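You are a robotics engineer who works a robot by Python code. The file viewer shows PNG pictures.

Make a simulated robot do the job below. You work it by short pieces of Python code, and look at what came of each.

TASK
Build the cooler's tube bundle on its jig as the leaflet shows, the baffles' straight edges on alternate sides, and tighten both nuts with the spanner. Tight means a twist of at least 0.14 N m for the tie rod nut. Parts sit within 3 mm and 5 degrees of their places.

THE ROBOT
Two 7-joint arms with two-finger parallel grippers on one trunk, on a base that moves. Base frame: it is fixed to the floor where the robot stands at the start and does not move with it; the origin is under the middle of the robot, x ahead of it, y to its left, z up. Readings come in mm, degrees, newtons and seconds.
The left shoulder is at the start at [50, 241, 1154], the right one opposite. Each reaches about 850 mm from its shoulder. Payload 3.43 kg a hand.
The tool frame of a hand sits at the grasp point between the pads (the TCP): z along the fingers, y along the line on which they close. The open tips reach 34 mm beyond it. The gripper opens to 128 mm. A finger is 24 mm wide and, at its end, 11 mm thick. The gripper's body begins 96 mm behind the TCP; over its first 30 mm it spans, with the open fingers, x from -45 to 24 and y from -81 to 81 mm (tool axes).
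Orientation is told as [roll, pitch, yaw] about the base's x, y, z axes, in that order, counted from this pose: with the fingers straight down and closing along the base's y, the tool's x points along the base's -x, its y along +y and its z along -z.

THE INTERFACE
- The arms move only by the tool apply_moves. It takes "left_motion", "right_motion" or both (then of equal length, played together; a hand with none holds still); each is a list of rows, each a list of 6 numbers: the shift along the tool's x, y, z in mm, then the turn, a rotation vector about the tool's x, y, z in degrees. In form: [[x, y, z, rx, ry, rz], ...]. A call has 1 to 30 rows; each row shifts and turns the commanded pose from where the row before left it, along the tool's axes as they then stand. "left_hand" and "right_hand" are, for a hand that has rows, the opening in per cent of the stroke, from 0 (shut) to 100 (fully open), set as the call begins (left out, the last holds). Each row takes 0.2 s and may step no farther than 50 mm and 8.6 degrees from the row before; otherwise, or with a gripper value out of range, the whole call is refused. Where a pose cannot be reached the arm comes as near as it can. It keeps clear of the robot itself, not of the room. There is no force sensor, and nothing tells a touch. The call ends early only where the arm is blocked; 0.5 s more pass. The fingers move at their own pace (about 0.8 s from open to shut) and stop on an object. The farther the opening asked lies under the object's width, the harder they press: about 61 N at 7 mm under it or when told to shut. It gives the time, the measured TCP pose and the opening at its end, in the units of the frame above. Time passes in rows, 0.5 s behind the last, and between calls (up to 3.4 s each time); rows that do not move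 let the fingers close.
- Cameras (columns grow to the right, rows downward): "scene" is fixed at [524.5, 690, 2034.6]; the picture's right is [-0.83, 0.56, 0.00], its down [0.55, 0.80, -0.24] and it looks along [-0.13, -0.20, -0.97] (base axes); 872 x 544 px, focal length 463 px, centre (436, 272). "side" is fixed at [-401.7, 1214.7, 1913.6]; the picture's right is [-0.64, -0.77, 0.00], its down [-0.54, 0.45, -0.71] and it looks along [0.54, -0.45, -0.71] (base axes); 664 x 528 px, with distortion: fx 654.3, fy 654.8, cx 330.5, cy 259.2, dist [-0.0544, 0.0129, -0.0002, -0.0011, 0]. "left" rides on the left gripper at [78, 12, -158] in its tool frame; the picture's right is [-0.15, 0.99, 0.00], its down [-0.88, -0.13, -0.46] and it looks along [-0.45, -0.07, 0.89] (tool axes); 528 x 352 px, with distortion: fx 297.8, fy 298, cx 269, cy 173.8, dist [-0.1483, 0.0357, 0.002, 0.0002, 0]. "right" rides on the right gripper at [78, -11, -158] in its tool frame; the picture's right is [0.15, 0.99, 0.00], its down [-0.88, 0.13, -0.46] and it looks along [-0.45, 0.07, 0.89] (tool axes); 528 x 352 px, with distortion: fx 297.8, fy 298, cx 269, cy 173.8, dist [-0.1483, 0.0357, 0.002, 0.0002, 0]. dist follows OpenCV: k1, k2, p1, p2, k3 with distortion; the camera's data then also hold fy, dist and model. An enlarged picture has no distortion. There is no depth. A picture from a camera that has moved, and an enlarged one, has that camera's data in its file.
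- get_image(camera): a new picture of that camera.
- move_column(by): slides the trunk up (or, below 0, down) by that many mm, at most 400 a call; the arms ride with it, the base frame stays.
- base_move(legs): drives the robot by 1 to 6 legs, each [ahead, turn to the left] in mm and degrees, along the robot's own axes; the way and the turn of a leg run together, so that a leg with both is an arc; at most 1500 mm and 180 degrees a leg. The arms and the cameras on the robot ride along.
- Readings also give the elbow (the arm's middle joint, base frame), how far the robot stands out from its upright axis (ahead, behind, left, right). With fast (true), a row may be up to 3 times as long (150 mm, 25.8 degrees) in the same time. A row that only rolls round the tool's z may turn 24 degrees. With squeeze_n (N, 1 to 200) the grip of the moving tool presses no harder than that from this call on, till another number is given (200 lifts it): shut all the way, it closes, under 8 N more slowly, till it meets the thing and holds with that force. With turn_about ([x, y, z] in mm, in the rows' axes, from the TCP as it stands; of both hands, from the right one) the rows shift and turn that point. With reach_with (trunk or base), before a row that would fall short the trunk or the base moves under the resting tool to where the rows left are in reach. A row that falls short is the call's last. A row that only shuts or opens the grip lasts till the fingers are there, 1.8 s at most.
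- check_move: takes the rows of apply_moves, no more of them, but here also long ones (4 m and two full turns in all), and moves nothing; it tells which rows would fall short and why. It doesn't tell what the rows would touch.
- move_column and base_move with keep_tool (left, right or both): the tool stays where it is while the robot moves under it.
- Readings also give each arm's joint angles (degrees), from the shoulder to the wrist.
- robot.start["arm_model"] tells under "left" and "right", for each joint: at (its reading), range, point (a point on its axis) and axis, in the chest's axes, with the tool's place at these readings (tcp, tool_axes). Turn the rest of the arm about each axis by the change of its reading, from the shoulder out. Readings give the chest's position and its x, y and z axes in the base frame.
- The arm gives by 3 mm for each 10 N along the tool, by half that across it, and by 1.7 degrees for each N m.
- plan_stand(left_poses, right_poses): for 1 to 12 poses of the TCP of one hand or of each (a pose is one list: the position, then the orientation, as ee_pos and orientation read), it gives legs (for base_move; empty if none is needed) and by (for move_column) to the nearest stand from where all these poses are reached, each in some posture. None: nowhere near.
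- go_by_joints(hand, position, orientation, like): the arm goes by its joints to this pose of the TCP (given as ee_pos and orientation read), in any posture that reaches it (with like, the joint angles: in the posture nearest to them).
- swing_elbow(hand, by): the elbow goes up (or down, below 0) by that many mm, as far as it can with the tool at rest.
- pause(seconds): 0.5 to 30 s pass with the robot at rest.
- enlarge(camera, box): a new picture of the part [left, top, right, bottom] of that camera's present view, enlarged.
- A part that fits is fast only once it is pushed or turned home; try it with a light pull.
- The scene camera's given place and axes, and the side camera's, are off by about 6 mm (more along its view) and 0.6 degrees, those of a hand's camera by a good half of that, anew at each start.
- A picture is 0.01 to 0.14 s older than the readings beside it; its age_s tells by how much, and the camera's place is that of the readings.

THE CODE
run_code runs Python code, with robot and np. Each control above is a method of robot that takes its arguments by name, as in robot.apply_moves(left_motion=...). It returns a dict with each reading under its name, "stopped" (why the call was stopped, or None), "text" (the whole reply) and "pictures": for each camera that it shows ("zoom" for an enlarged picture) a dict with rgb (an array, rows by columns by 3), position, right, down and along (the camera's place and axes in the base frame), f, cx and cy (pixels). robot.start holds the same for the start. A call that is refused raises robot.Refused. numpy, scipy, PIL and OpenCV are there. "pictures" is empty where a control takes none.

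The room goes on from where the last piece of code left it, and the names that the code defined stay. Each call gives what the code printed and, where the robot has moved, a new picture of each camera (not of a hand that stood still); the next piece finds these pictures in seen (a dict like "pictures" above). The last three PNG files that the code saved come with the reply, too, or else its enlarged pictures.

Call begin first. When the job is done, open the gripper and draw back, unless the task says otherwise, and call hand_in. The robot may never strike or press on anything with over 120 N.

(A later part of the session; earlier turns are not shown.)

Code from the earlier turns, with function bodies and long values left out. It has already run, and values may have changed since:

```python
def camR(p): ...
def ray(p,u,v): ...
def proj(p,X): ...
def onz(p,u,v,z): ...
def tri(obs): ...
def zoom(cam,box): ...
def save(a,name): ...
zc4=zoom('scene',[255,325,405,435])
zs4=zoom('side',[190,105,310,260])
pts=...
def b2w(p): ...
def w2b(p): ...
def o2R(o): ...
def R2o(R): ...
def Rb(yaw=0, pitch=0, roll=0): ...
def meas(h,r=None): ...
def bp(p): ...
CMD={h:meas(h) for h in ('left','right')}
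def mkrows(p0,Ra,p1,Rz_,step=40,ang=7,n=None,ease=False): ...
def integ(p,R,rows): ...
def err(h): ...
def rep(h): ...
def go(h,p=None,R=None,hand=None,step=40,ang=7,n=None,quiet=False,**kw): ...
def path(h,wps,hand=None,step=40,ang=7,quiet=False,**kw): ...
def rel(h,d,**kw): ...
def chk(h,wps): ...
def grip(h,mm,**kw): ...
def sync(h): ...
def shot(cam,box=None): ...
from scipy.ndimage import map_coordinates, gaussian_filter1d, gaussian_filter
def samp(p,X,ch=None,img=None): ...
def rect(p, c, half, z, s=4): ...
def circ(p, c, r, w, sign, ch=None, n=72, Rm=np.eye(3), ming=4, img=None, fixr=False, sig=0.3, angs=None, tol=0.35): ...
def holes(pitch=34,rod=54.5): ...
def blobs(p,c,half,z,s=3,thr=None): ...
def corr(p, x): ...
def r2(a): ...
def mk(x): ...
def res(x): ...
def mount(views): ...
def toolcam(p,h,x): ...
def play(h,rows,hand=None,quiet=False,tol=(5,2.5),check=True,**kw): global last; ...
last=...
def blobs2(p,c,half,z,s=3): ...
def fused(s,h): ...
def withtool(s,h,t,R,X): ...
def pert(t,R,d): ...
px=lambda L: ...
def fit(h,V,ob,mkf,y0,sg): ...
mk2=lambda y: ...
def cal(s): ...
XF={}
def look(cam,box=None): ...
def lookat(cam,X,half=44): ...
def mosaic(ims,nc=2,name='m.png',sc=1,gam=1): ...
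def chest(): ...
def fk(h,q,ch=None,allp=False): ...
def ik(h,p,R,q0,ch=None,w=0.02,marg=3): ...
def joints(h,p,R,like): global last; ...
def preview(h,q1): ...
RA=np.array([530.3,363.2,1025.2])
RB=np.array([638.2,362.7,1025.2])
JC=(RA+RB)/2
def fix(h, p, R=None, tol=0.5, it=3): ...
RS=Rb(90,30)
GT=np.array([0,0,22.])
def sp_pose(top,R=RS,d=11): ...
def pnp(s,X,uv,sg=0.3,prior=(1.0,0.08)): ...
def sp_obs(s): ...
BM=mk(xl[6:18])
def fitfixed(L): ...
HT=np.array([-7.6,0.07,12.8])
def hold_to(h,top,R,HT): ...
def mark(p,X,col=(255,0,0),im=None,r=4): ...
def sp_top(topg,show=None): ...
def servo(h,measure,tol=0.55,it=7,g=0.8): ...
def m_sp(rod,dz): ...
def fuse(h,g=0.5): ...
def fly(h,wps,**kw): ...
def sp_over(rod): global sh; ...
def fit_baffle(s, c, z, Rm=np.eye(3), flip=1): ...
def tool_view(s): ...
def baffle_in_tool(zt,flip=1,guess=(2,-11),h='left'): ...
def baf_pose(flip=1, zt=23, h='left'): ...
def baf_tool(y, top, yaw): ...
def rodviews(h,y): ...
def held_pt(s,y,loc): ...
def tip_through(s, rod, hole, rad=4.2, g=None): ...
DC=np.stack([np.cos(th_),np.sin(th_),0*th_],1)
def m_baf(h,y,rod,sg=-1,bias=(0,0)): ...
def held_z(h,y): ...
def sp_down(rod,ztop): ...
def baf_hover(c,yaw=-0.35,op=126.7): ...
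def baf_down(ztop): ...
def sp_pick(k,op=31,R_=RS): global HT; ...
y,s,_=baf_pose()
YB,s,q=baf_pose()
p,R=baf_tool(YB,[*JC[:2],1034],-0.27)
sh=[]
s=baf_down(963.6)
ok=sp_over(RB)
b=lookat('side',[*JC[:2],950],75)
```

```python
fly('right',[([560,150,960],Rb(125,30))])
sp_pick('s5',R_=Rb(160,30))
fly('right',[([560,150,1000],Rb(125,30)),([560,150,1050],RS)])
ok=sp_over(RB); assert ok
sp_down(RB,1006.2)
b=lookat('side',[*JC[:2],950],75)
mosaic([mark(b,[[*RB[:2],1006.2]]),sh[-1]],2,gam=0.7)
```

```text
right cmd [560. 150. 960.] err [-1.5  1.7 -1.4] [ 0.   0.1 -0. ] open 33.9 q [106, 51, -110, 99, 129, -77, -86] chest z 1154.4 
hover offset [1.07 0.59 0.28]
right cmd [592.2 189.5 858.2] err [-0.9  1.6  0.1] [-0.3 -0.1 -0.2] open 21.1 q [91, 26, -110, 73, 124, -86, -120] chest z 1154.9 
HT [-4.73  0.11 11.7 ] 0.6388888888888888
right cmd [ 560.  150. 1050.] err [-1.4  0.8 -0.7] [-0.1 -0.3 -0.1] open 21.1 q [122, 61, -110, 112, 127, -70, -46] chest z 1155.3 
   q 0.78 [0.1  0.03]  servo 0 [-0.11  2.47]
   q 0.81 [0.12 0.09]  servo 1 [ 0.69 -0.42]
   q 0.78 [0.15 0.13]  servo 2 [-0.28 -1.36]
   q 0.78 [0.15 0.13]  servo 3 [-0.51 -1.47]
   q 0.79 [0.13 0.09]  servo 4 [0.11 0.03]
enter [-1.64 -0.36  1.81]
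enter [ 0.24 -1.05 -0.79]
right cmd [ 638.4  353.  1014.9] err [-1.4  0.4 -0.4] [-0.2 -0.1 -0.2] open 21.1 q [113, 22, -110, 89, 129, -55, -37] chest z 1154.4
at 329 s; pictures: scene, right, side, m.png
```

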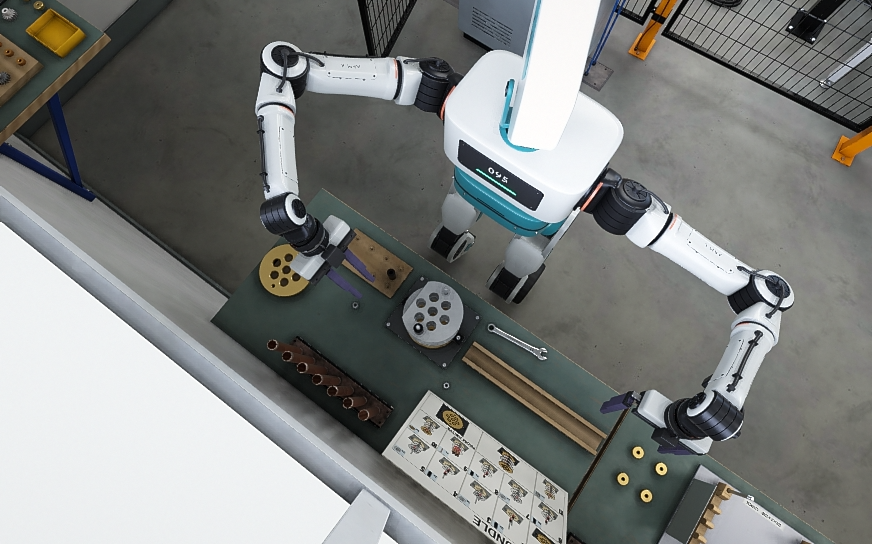

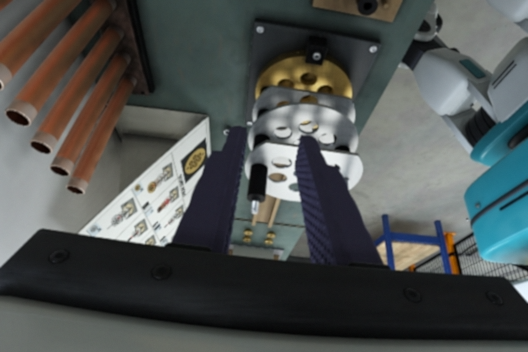

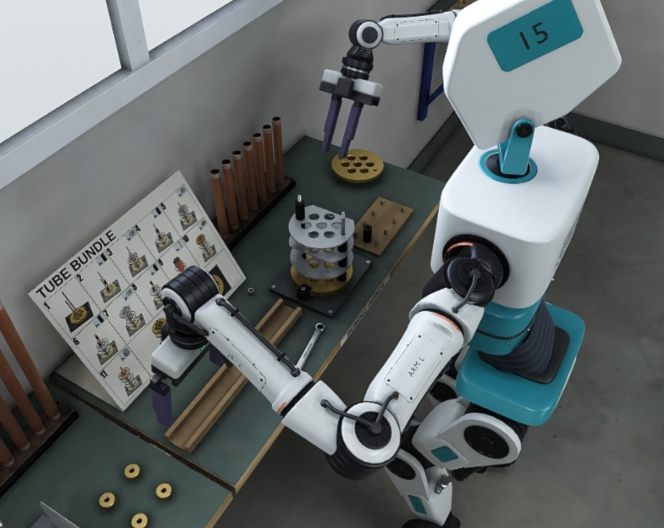

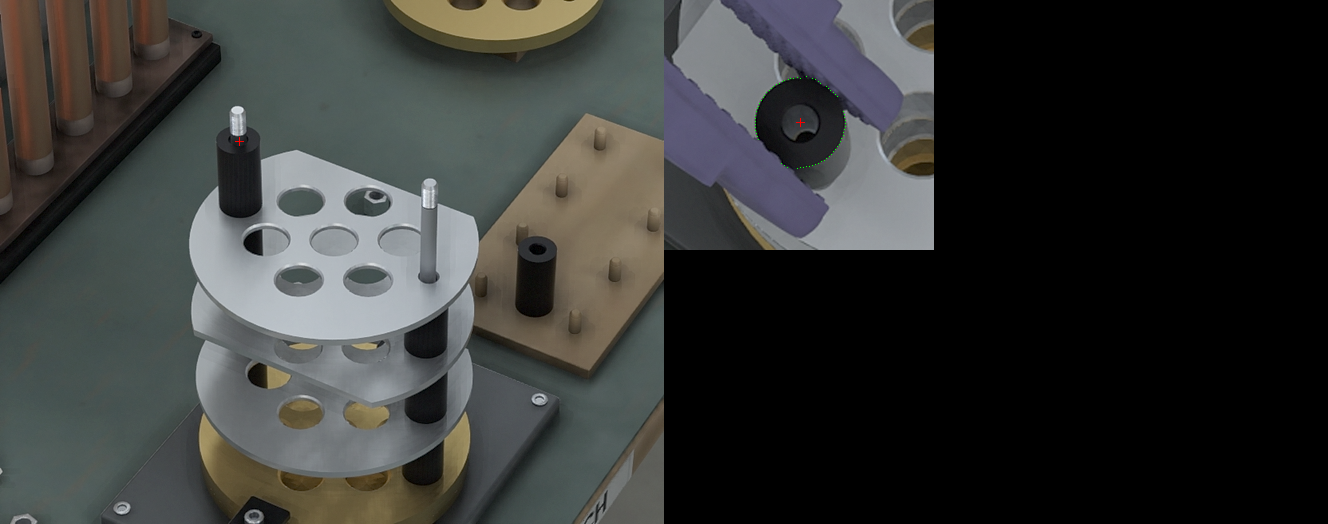

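```python
fly('right',[([560,150,980],RS)],quiet=True)
sp_pick('s4'); ok=sp_over(RA); assert ok
sp_down(RA,1006.4)
fly('right',[([560,100,1080],Rb(45,30))])
b=lookat('side',[*JC[:2],950],75)
c4=corr(bp(zc4),XF['scene']); d4=corr(bp(zs4),XF['side'])
TB={}
for k,(a_,b_) in pts.items():
    X,e=tri([(c4,*a_),(d4,*b_)]); o=circ(c4,X,10.9,2,-1,ch=0,ming=5); TB[k]=X; print(k,X,np.round(e,1),o['c'],round(o['r'],2),o['q'])
a=lookat('scene',[*JC[:2],964.6],50)
for Hh in holes(33.94,53.95)[:7]@r2(-0.27).T+JC[:2]:
    o=circ(a,[*Hh,964.6],12.2,1.5,1,ming=3); print(Hh,o['c'][:2]-Hh,round(o['r'],2),round(o['q'],2))
mosaic([mark(b,[[*RA[:2],1006.4]]),a],2,gam=0.7)
```

```text
hover offset [1.27 0.24 0.96]
right cmd [548.3 190.5 858.5] err [-2.  -0.6  1.1] [0.  0.3 0.2] open 21.2 q [102, 54, -123, 116, 109, -42, -44] chest z 1156.1 
HT [-5.26  0.22 14.22] 1.0
   q 0.7 [0.18 0.04]  servo 0 [2.68 2.94]
   q 0.73 [0.16 0.06]  servo 1 [0.43 0.56]
   q 0.7 [0.18 0.07]  servo 2 [-0.08  0.08]
enter [-0.39 -0.86 -0.34]
enter [-0.45 -1.91  0.96]
right cmd [ 531.8  354.2 1015.8] err [-1.4 -0.6  1.3] [-0.   0.2  0.2] open 21.2 q [121, 28, -112, 114, 123, -46, -19] chest z 1155.0 
right cmd [ 560.  100. 1080.] err [ 0.6 -2.1 -2.1] [ 0.1 -0.3 -0.1] open 34.0 q [141, 73, -119, 126, 110, -68, 6] chest z 1152.4 
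t1 [ 852.71  125.24 1020.2 ] [0.4 0.4] [ 852.49  124.88 1020.2 ] 11.0 0.9722222222222222
t2 [ 853.31  167.24 1019.36] [0.4 0.4] [ 852.8   166.66 1019.36] 11.0 0.9861111111111112
t3 [ 853.14  209.08 1019.44] [0.3 0.3] [ 853.01  208.7  1019.44] 11.03 1.0
t4 [ 853.71  250.94 1019.23] [0.3 0.3] [ 853.3   250.68 1019.23] 11.0 0.9583333333333334
t5 [ 853.79  293.13 1019.38] [0.4 0.4] [ 853.53  292.83 1019.38] 11.01 0.9722222222222222
t6 [ 853.84  335.32 1019.56] [0.4 0.4] [ 853.67  334.94 1019.56] 11.0 1.0
t7 [ 854.54  377.3  1018.62] [0.5 0.5] [ 854.03  376.95 1018.62] 11.01 0.9722222222222222
[584.25 362.95] [-0.8   0.11] 11.78 0.96
[613.72 379.78] [-0.92  0.28] 11.86 0.85
[584.41 396.89] [-0.87  0.25] 11.82 0.85
[554.94 380.06] [-0.84  0.13] 11.75 0.94
[554.78 346.12] [-0.71 -0.15] 11.74 0.9
[584.09 329.01] [-0.76 -0.16] 11.82 0.92
[613.56 345.84] [-0.88  0.16] 11.83 0.79
at 347 s; pictures: scene, right, side, m.png
```

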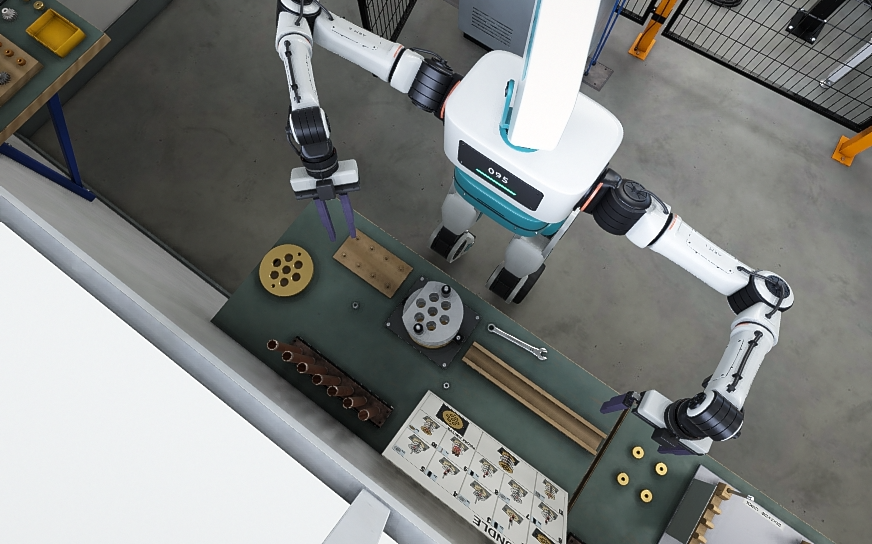

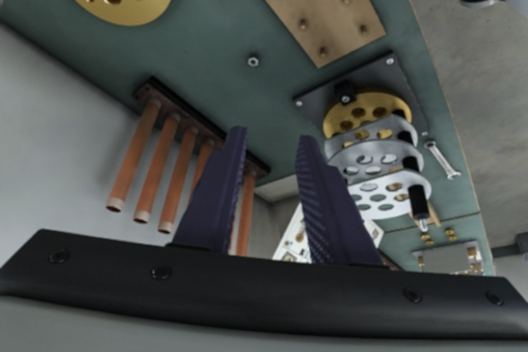

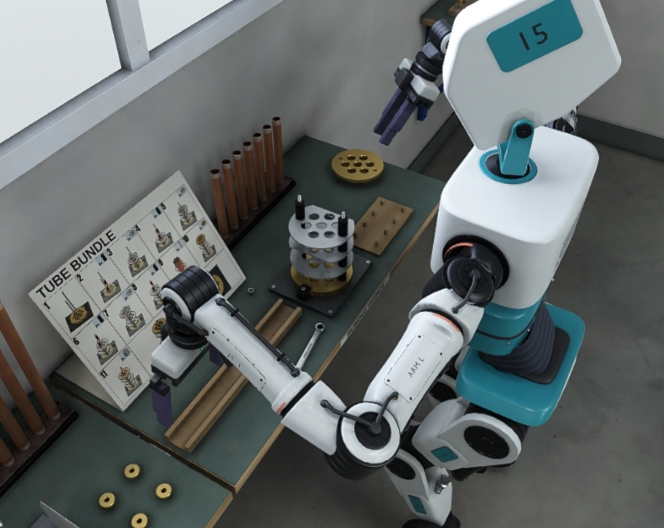

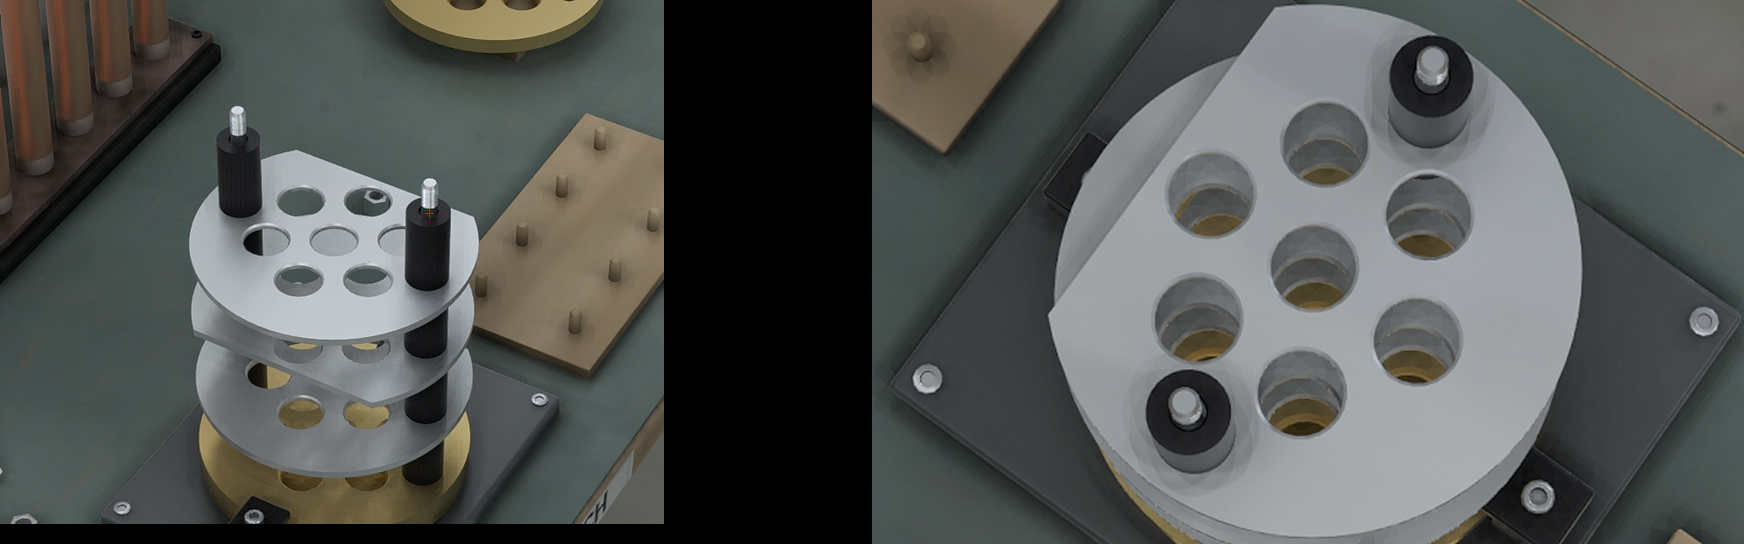

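```python
for i,k in enumerate(TB): TB[k]=np.array([852.6+0.235*i,124.8+42.02*i,1019.3])
RT=Rb(0,45)
def tb_pose(top,R,d=5): return np.array(top)-[0,0,d]-R@GT   # lowest finger corner is 17+d under the top
top=TB['t1']
fly('right',[([700,110,1090],Rb(20,40)),(tb_pose(top,RT)+[-20,0,50],RT)],hand=31/1.28)
s=lookat('right',top,60); o=circ(s,top,11,3,-1,ch=0,ming=3); print(o['c'],o['r'],o['q'])
b=lookat('side',[853,150,830],55)
mosaic([mark(s,o['pts'],(0,255,0),r=0),mark(b,[[853,124.8,z] for z in (800,810,820,830,840)])],2,gam=0.7,sc=1.3)
```

```text
right cmd [ 817.   124.8 1079.9] err [ 0.3 -0.2 -1.5] [-0.2  0.1  0.2] open 30.8 q [125, 33, -125, 90, 80, -50, 63] chest z 1156.6 
[ 852.79  126.61 1019.3 ] 11.035958000102763 0.9305555555555556
at 349 s; pictures: scene, right, side, m.png
```

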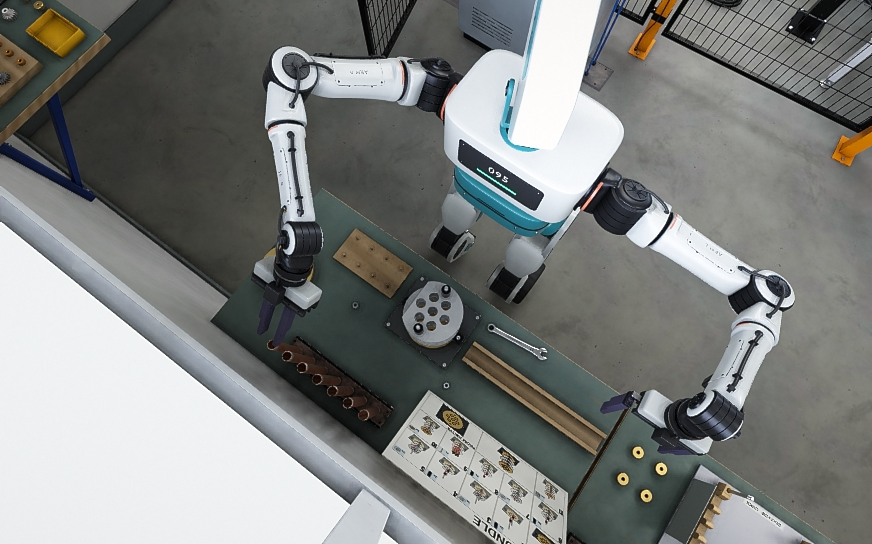

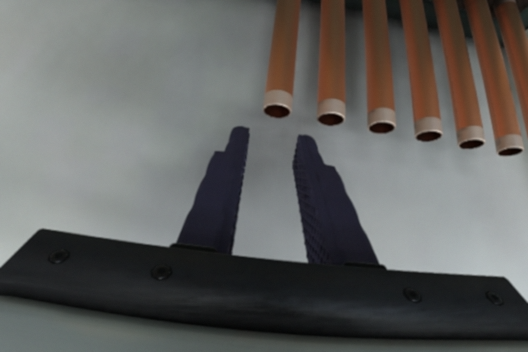

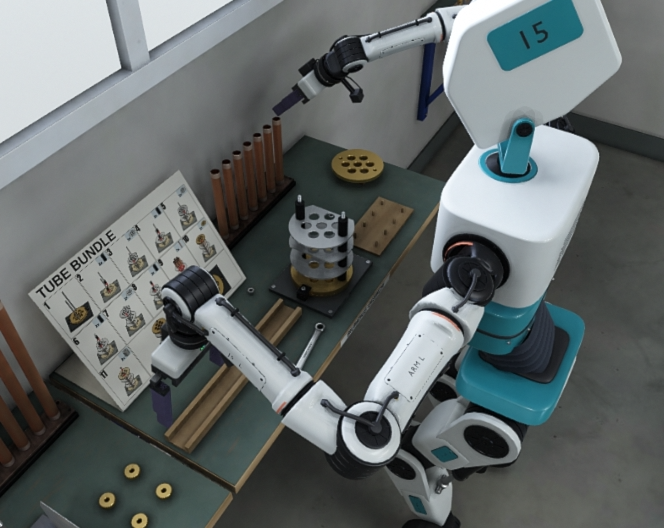

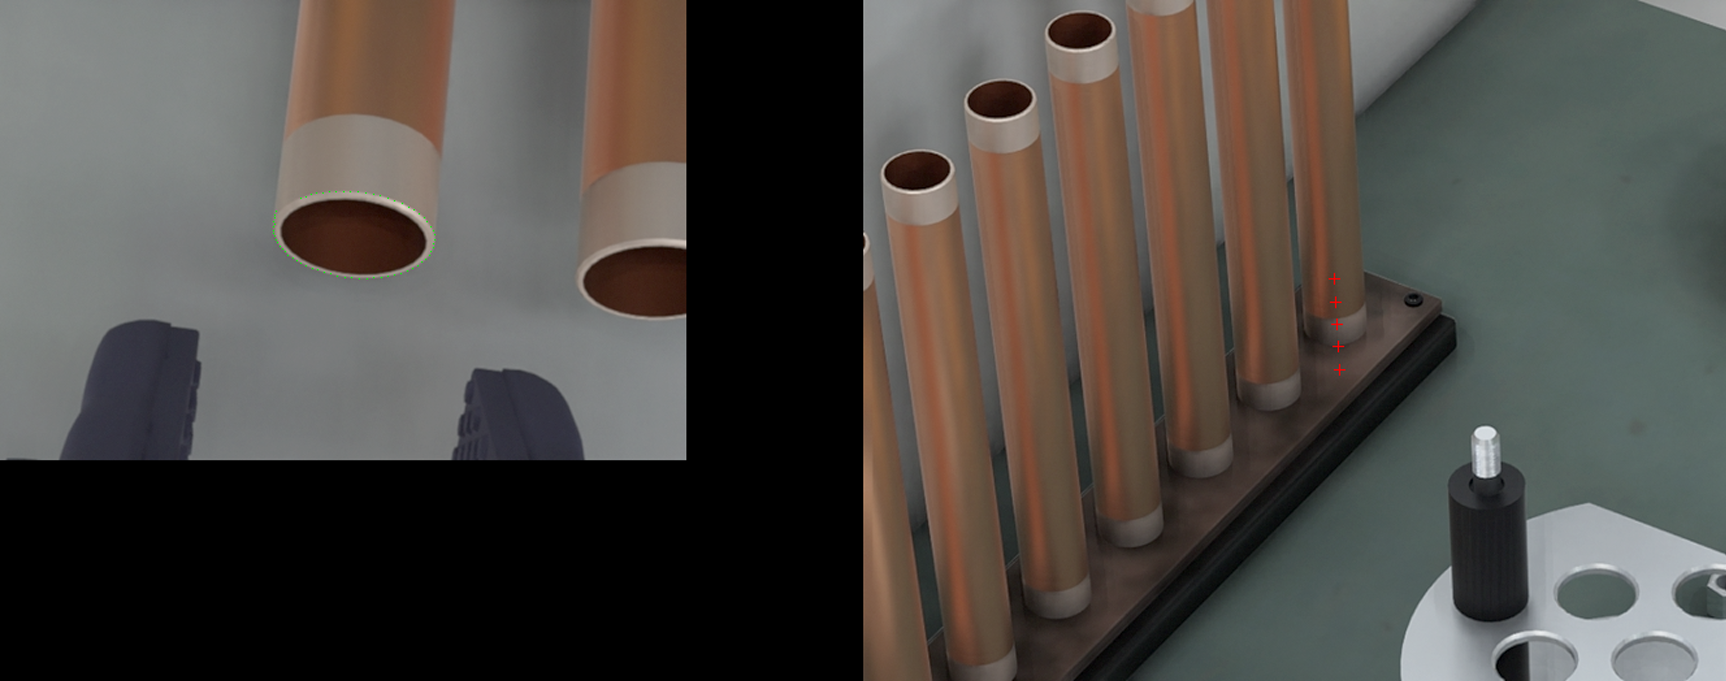

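```python
def tb_top(top):
    s=lookat('right',top,60); o=circ(s,top,9.7,3.5,1,ch=0,ming=5,fixr=True); 
    o=circ(s,o['c'],9.7,1.5,1,ch=0,ming=5); return s,o
def tb_pick(k,d=4,R_=RT,hover=True):
    global HT
    top=TB[k]; pre=tb_pose(top,R_,d)+[-10,0,35]
    if hover: fly('right',[(pre+[-20,0,25],R_),(pre,R_)],hand=30/1.28,quiet=True)
    s,o=tb_top(top); assert o['q']>0.6,o
    t,R=s['T']; dd=(o['c']-t)-(top-tb_pose(top,R_,d)); print('to go',dd,round(o['r'],2))
    assert np.linalg.norm(dd-[10,0,-35])<(6 if hover else 25)
    go('right',CMD['right'][0]+dd,R_,step=12,quiet=True)
    s,o=tb_top(top); t,R=s['T']; h0=R.T@(o['c']-t); print('before',h0,o['q'])
    if abs(h0[1])>0.8:
        rel('right',R@[0,h0[1]*0.9,0],n=1,quiet=True); s,o=tb_top(top); t,R=s['T']; print('before',R.T@(o['c']-t))
    grip('right',0,squeeze_n=35); assert 19<last['right_opening']<22.6
    s,o=tb_top(top); t,R=s['T']; HT=R.T@(o['c']-t); print('HT',HT,o['q'])
    return s
s=tb_pick('t1',hover=False)
rel('right',[0,0,25],step=8)
b1=lookat('side',[853,150,840],55)
rel('right',[0,0,35],step=12)
b=lookat('side',[853,150,840],55)
mosaic([s,b1,b],3,gam=0.7)
```

```text
to go [ 21.71   2.03 -48.32] 9.79
before [-2.8   0.18 18.93] 1.0
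right cmd [ 838.9  126.7 1030.8] err [ 0.5 -1.2 -0. ] [-0.1  0.  -0.2] open 20.9 q [117, 31, -124, 86, 74, -47, 65] chest z 1152.6 
HT [-3.41  0.19 20.07] 0.9861111111111112
right cmd [ 838.9  126.7 1055.8] err [-1.8 -1.4  0.3] [-0.2  0.1 -0.4] open 20.9 q [119, 31, -122, 85, 77, -50, 62] chest z 1152.6 
right cmd [ 838.9  126.7 1090.8] err [-0.1 -0.4 -1. ] [-0.1  0.1 -0.2] open 20.9 q [121, 31, -119, 83, 81, -53, 57] chest z 1152.6
at 355 s; pictures: scene, right, side, m.png
```

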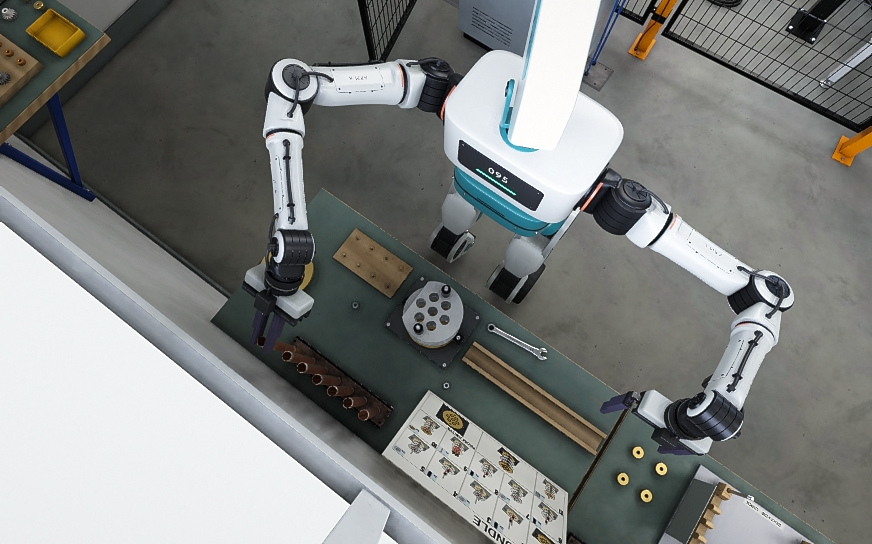

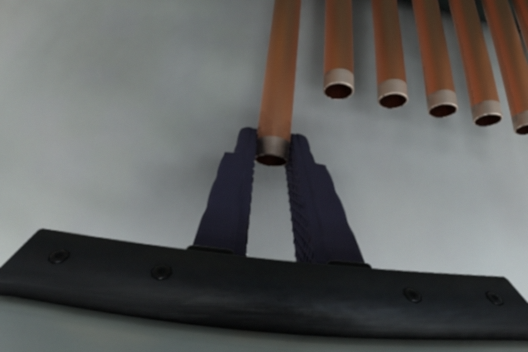

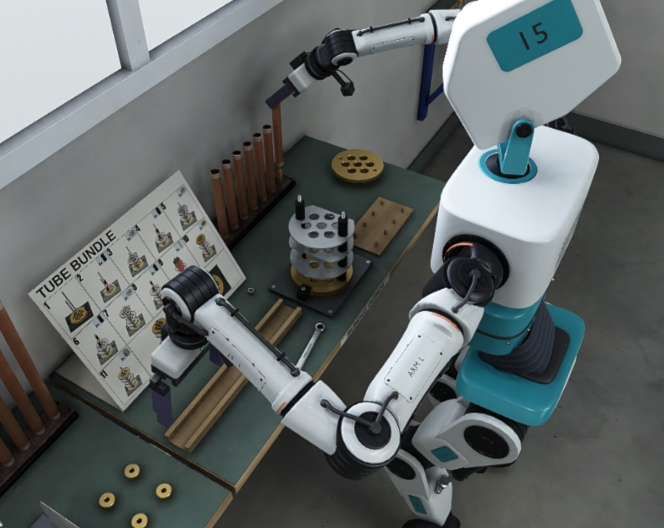

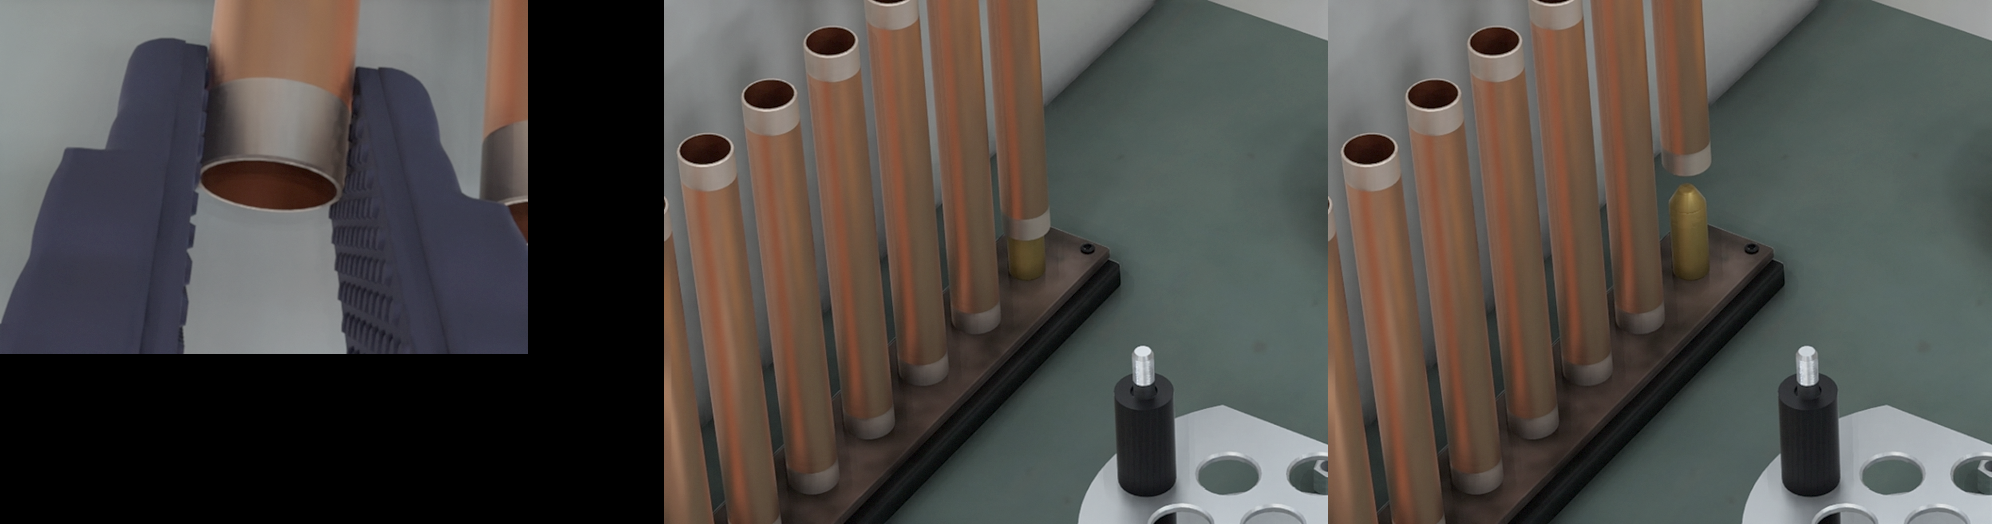

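```python
import itertools
HL=holes(33.94,53.95)[:7]@r2(-0.27).T+JC[:2]
def finger_pts(op):
    P_=[]
    for z in np.arange(-30,34.1,2):
        th=11 if z>3 else 17
        for x in np.arange(-12,12.1,3):
            for y in (op/2,op/2+th/2,op/2+th):
                P_+=[[x,y,z],[x,-y,z]]
    return np.array(P_)
FP=finger_pts(25.5)
ZT=1018
def need(i,hd,placed,HT_=np.array([-3,0,19.5]),mg=1.5):
    X=(FP-HT_)@Rb(hd,45).T+[*HL[i],0]
    obs_=[(HL[j],11,ZT) for j in placed]+[(r_[:2],11,1006.5) for r_ in (RA,RB)]+[(r_[:2],4,1025.2) for r_ in (RA,RB)]
    z=ZT
    for c,r_,zt in obs_:
        m=np.linalg.norm(X[:,:2]-c,axis=1)<r_+mg
        if m.any(): z=max(z,zt+mg-X[m,2].min())
    return z-ZT
heads=np.arange(20,141,5)
N1={(i,hd,j):need(i,hd,[j] if j is not None else []) for i in range(7) for hd in heads for j in [None]+[k for k in range(7) if k!=i]}
best=[]
for od in itertools.permutations(range(7)):
    tot=[];hs=[]
    for n,i in enumerate(od):
        c=[(max([N1[i,hd,None]]+[N1[i,hd,j] for j in od[:n]]),abs(hd-60),hd) for hd in heads]; b_=min(c); tot.append(b_[0]); hs.append(int(b_[2]))
    best.append((sum(tot),od,hs,np.round(tot,1).tolist()))
best.sort(key=lambda b:b[0])
for b_ in best[:5]: print(b_)
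print(HL)
```

```text
(np.float64(22.091883092036824), (1, 2, 3, 4, 5, 6, 0), [135, 140, 45, 105, 120, 60, 30], [0.0, 0.0, 0.0, 0.0, 0.0, 5.4, 16.7])
(np.float64(22.091883092036824), (1, 2, 3, 6, 5, 4, 0), [135, 140, 45, 60, 60, 120, 30], [0.0, 0.0, 0.0, 0.0, 0.0, 5.4, 16.7])
(np.float64(22.091883092036824), (1, 2, 6, 3, 5, 4, 0), [135, 140, 60, 45, 60, 120, 30], [0.0, 0.0, 0.0, 0.0, 0.0, 5.4, 16.7])
(np.float64(22.091883092036824), (1, 2, 6, 5, 3, 4, 0), [135, 140, 60, 60, 45, 120, 30], [0.0, 0.0, 0.0, 0.0, 0.0, 5.4, 16.7])
(np.float64(22.091883092036824), (1, 6, 2, 3, 5, 4, 0), [135, 60, 140, 45, 60, 120, 30], [0.0, 0.0, 0.0, 0.0, 0.0, 5.4, 16.7])
[[584.25 362.95]
 [613.72 379.78]
 [584.41 396.89]
 [554.94 380.06]
 [554.78 346.12]
 [584.09 329.01]
 [613.56 345.84]]
at 355 s; pictures: none, as the robot has not moved
```

```python
ORDER=[(1,135),(2,140),(3,45),(6,60),(5,60),(4,120),(0,30)]
TL=200
def tb_carry(i,hd):
    R=Rb(hd,45); p=CMD['right'][0]
    tgt=np.array([*HL[i],1040+TL])-R@HT
    wps=[([p[0]-45,p[1],p[2]+25],None),([760,min(p[1],250),tgt[2]],Rb(min(hd,45),45)),(tgt,R)]
    fly('right',wps,step=35)
    return R
R=tb_carry(*ORDER[0])
def tb_bot(i,zb,show=None):
    a=lookat('scene',[*HL[i],zb+20],50)
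    im=a['rgb'].astype(float); return a
a=tb_bot(1,1040); b=lookat('side',[*HL[1],1090],80)
t,Rm=fused(shot('right'),'right'); top=t+Rm@HT; print(top)
mosaic([mark(a,top+11*DC,(0,255,0),mark(a,top-[0,0,TL]+11*DC,r=0),r=0),mark(b,top-[0,0,TL]+11*DC,r=0)],2,gam=0.7)
```

```text
right hand would fall short: row 23, 24 (row 23: joint 5, 6 at its end (1 is at the shoulder); short by 20.0 mm and 6.0 degrees; the last pose is in reach with the trunk moved by 50.0 mm; with reach_with the robot looks for a place from which the rows are in reach)
Traceback (most recent call last):
  File "code62", line 8, in tb_carry
    fly('right',wps,step=35)
    ~~~^^^^^^^^^^^^^^^^^^^^^
  File "code35", line 6, in fly
    kw.setdefault('tol',(8,2.5)); path(h,wps,**kw); fuse(h)
                                  ~~~~^^^^^^^^^^^^
  File "code9", line 45, in path
    return play(h,rows,hand,quiet,**kw)
  File "code17", line 8, in play
    if 'every row is in reach' not in t: print(t); raise RuntimeError('reach')
                                                   ^^^^^^^^^^^^^^^^^^^^^^^^^^^
RuntimeError: reach
at 355 s; pictures: scene, side
```

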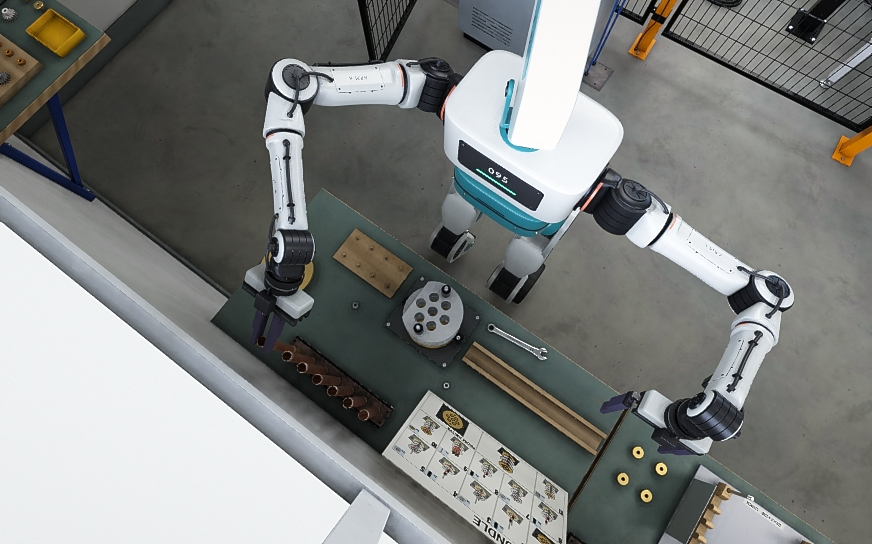

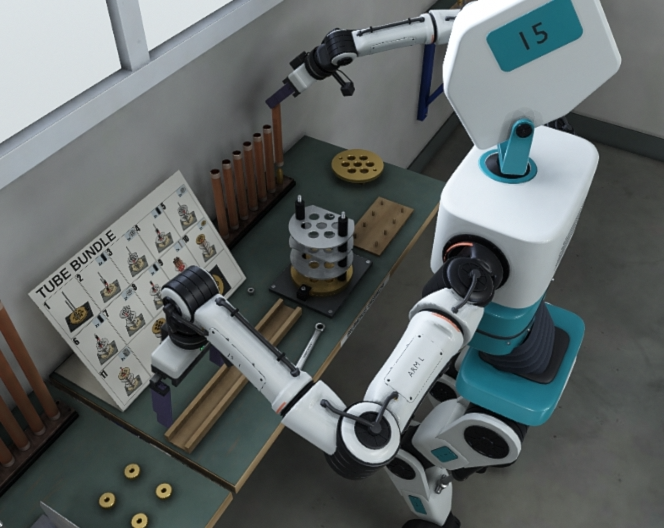

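```python
def column(by,**kw):
    global last
    last=robot.move_column(by=by,**kw)
    for h in CMD:
        CMD[h]=(meas(h)[0],CMD[h][1]); rep(h)
    print(last['trunk travel left (down, up)'])
column(65)
R=tb_carry(*ORDER[0])
a=lookat('scene',[*HL[1],1100],50); b=lookat('side',[*HL[1],1090],80)
t,Rm=fused(shot('right'),'right'); top=t+Rm@HT; print(top)
mosaic([mark(a,top+11*DC,(0,255,0),mark(a,top-[0,0,TL]+11*DC,r=0),r=0),mark(b,top-[0,0,TL]+11*DC,r=0)],2,gam=0.7)
```

```text
left cmd [ 538.6  859.5 1094.5] err [0. 0. 0.] [0.  0.1 0.3] open 128.2 q [117, 93, -96, 100, 91, -101, 9] chest z 1218.2 
right cmd [ 836.4  125.7 1153.6] err [0. 0. 0.] [-0.1  0.1 -0.2] open 20.9 q [122, 31, -120, 83, 81, -52, 58] chest z 1218.2 
[-390.0, 11.0]
right cmd [ 625.6  368.2 1251.8] err [2.6 0.1 2.8] [ 0.   0.2 -0.1] open 20.9 q [109, -4, -83, 25, 142, -114, -86] chest z 1220.3 
[ 615.92  379.74 1243.76]
at 362 s; pictures: scene, right, left, side, m.png
```

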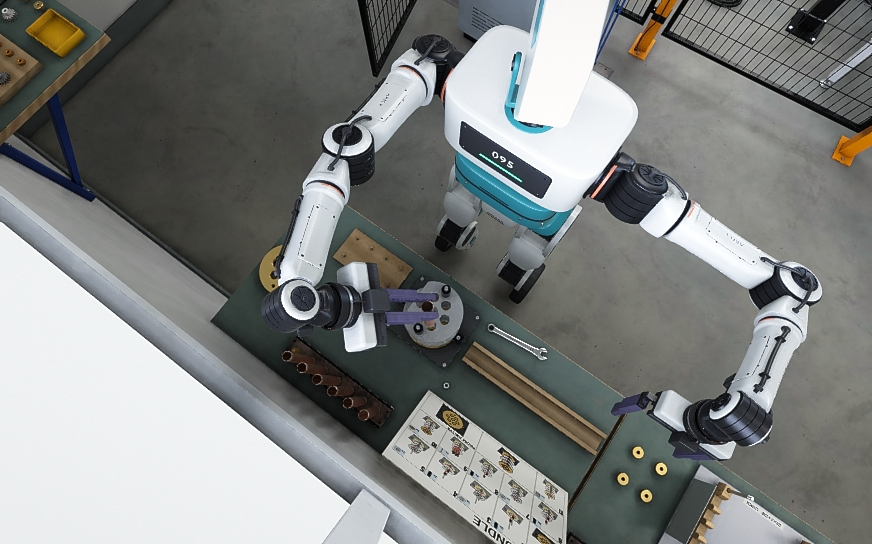

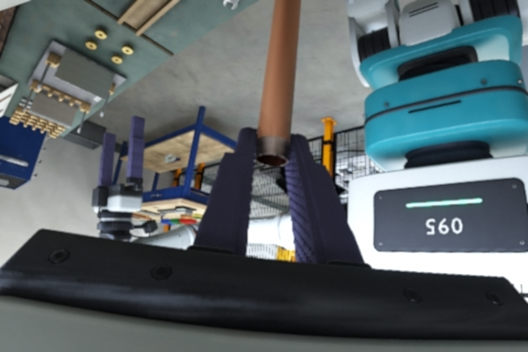

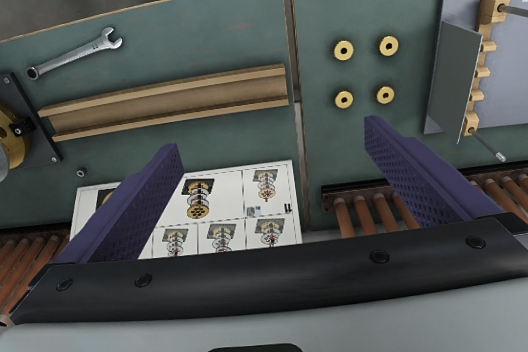

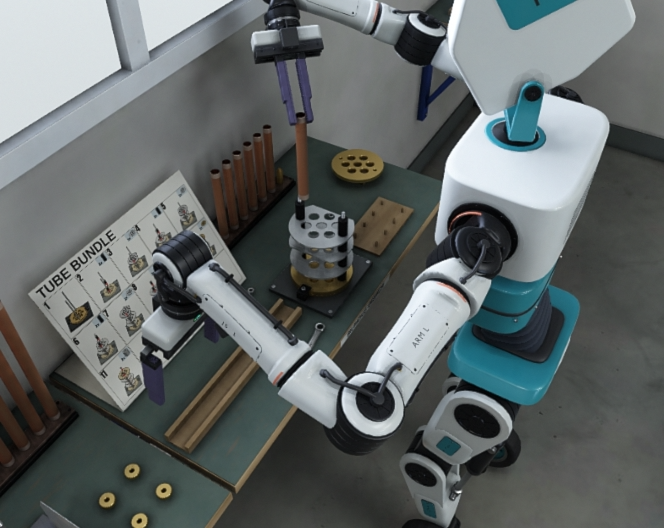

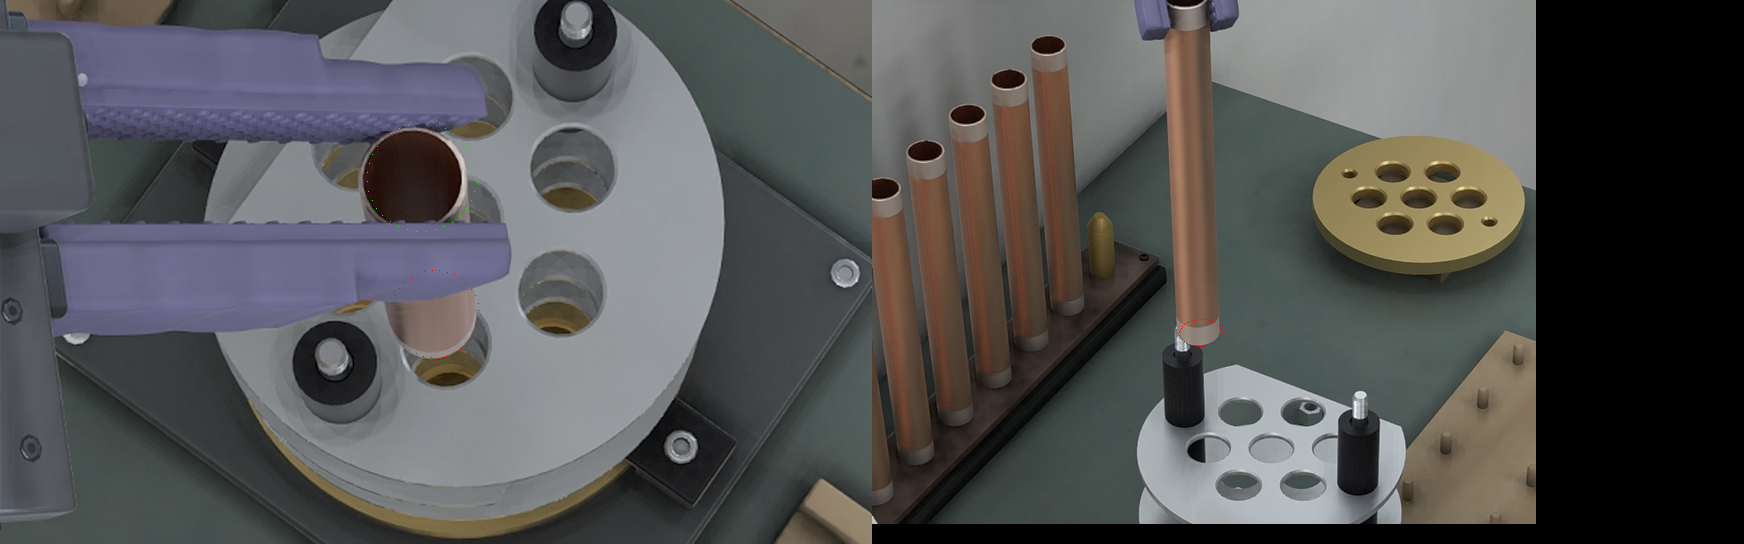

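```python
def rim_obs(cam,g,w=4):
    a=lookat(cam,g,50 if cam=='scene' else 55); im=a['rgb'].astype(float); ch=gaussian_filter(im[...,0]-0.5*im[...,1]-0.5*im[...,2],0.7)
    d=a['position']-g; a0=np.degrees(np.arctan2(d[1],d[0]))
    o=circ(a,g,10.9,w,-1,img=ch,angs=a0+np.arange(-88,89,4),ming=1.5,fixr=True,tol=0.5)
    if o: o=circ(a,o['c'],10.9,1.3,-1,img=ch,angs=a0+np.arange(-88,89,4),ming=1.5,fixr=True,tol=0.4)
    return a,o
def crop(a,X,im,hw=80):
    u,v=proj(a,X)[0].round().astype(int); return im[max(v-hw,0):v+hw,max(u-hw,0):u+hw]
def tb_bottom(side=True):
    t,Rm=fused(shot('right'),'right'); top=t+Rm@HT; g=top-[0,0,TL]+TOFF
    a,o=rim_obs('scene',g); sh.append(crop(a,g,mark(a,o['pts'],(0,255,0),r=0)))
    out=o['c']; msg=f"   scene {o['c']} q{o['q']:.2f}"
    if side:
        b,o2=rim_obs('side',o['c'],3)
        if o2:
            sh.append(crop(b,g,mark(b,o2['pts'],(0,255,0),r=0)))
            X,e=tri([(a,*proj(a,o['c'])[0]),(b,*proj(b,o2['c'])[0])]); msg+=f" tri {X} q{o2['q']:.2f} e{e[0]:.1f}"
    print(msg,'top',top,end=''); return out,top,o['q']
def hole_meas(i):
    a=lookat('scene',[*JC[:2],964.6],50); D=[]
    for j in range(7):
        if j in PLACED or j==i: continue
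        o=circ(a,[*HL[j],964.6],11.8,1.8,1,ming=3)
        if o and o['q']>0.7: D.append(o['c'][:2]-HL[j])
    return HL[i]+(np.median(D,0) if D else 0)
PLACED=[]; TOFF=np.zeros(3); sh=[]
c,top,q=tb_bottom(); print()
TOFF=c-(top-[0,0,TL])
tgt=HL[1]+[-0.7,0.15]
rel('right',np.r_[tgt-c[:2],971-c[2]],step=15)
def m_tb(tgt,side=True):
    def f():
        c,top,q=tb_bottom(side); assert q>0.35; return tgt-c[:2]
    return f
print(servo('right',m_tb(tgt),tol=0.6))
mosaic(sh,4,sc=2)
```

```text
scene [ 615.48  378.13 1043.76] q0.69 tri [ 616.43  378.92 1043.76] q1.00 e1.2 top [ 615.92  379.74 1243.76]
right cmd [ 624.5  370.  1180.4] err [ 1.9  0.4 -0.3] [ 0.1  0.1 -0.1] open 20.9 q [101, 5, -85, 44, 140, -102, -85] chest z 1219.5 
   scene [612.91 379.81 968.22] q0.89 tri [613.81 380.55 969.01] q1.00 e1.0 top [ 613.21  381.97 1168.22]  servo 0 [0.11 0.12]
True
at 363 s; pictures: scene, right, side, m.png
```

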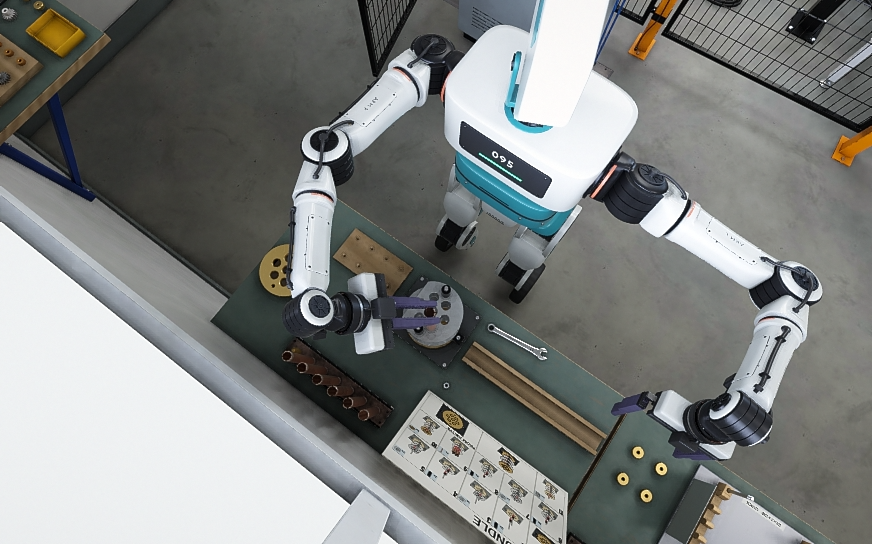

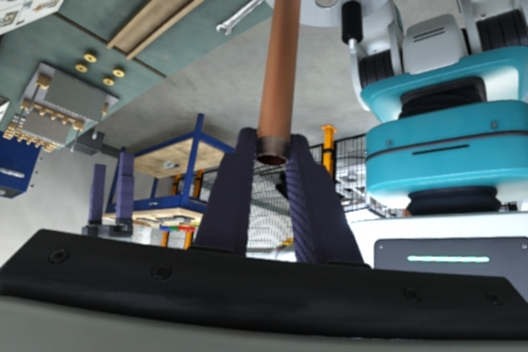

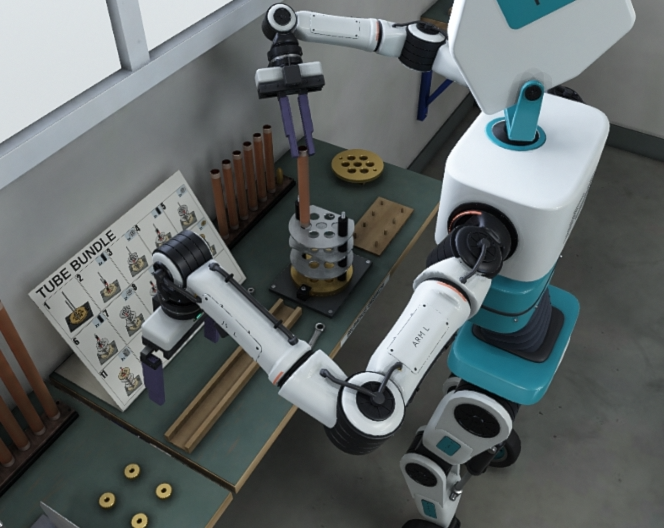

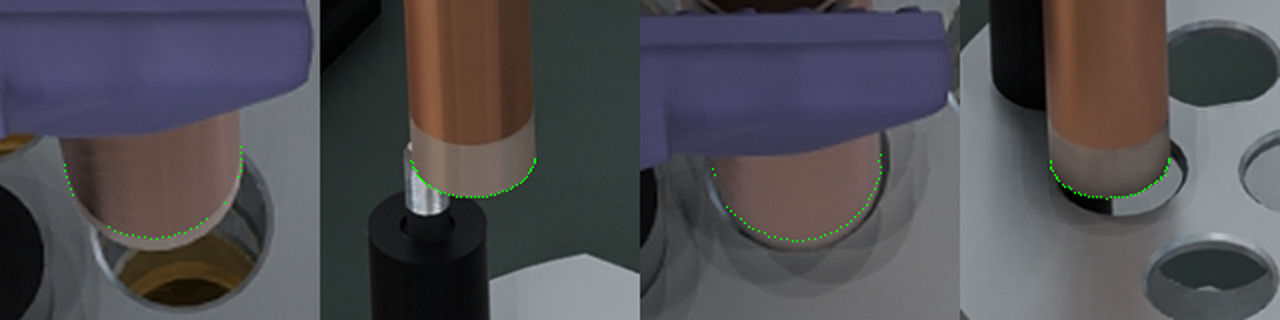

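```python
def tb_bottom(side=True):
    t,Rm=fused(shot('right'),'right'); top=t+Rm@HT; g=top-[0,0,TL]+TOFF
    a,o=rim_obs('scene',g+[0,0,14]); sh.append(crop(a,g,mark(a,o['pts'],(0,255,0),r=0)))
    out=o['c']-[0,0,14]; msg=f"   scene {out} q{o['q']:.2f}"
    if side:
        b,o2=rim_obs('side',out,3)
        if o2:
            sh.append(crop(b,g,mark(b,o2['pts'],(0,255,0),r=0)))
            d=o2['c']-out; n=np.array([0.866,0.5,0]); msg+=f" side across {d@n:.2f} along {d@[0.5,-0.866,0]:.2f}"
    print(msg,'top',top,end=''); return out,top,o['q']
TOFF=np.zeros(3); sh=[]
print(servo('right',m_tb(tgt),tol=0.6))
mosaic(sh,4,sc=2)
```

```text
scene [614.18 380.83 968.22] q1.00 side across 0.65 along 0.66 top [ 613.21  381.97 1168.22]  servo 0 [-1.16 -0.9 ]
   scene [613.47 379.98 968.69] q0.91 side across 0.57 along 0.54 top [ 611.89  380.12 1168.69]  servo 1 [-0.44 -0.05]
True
at 364 s; pictures: scene, side, m.png
```

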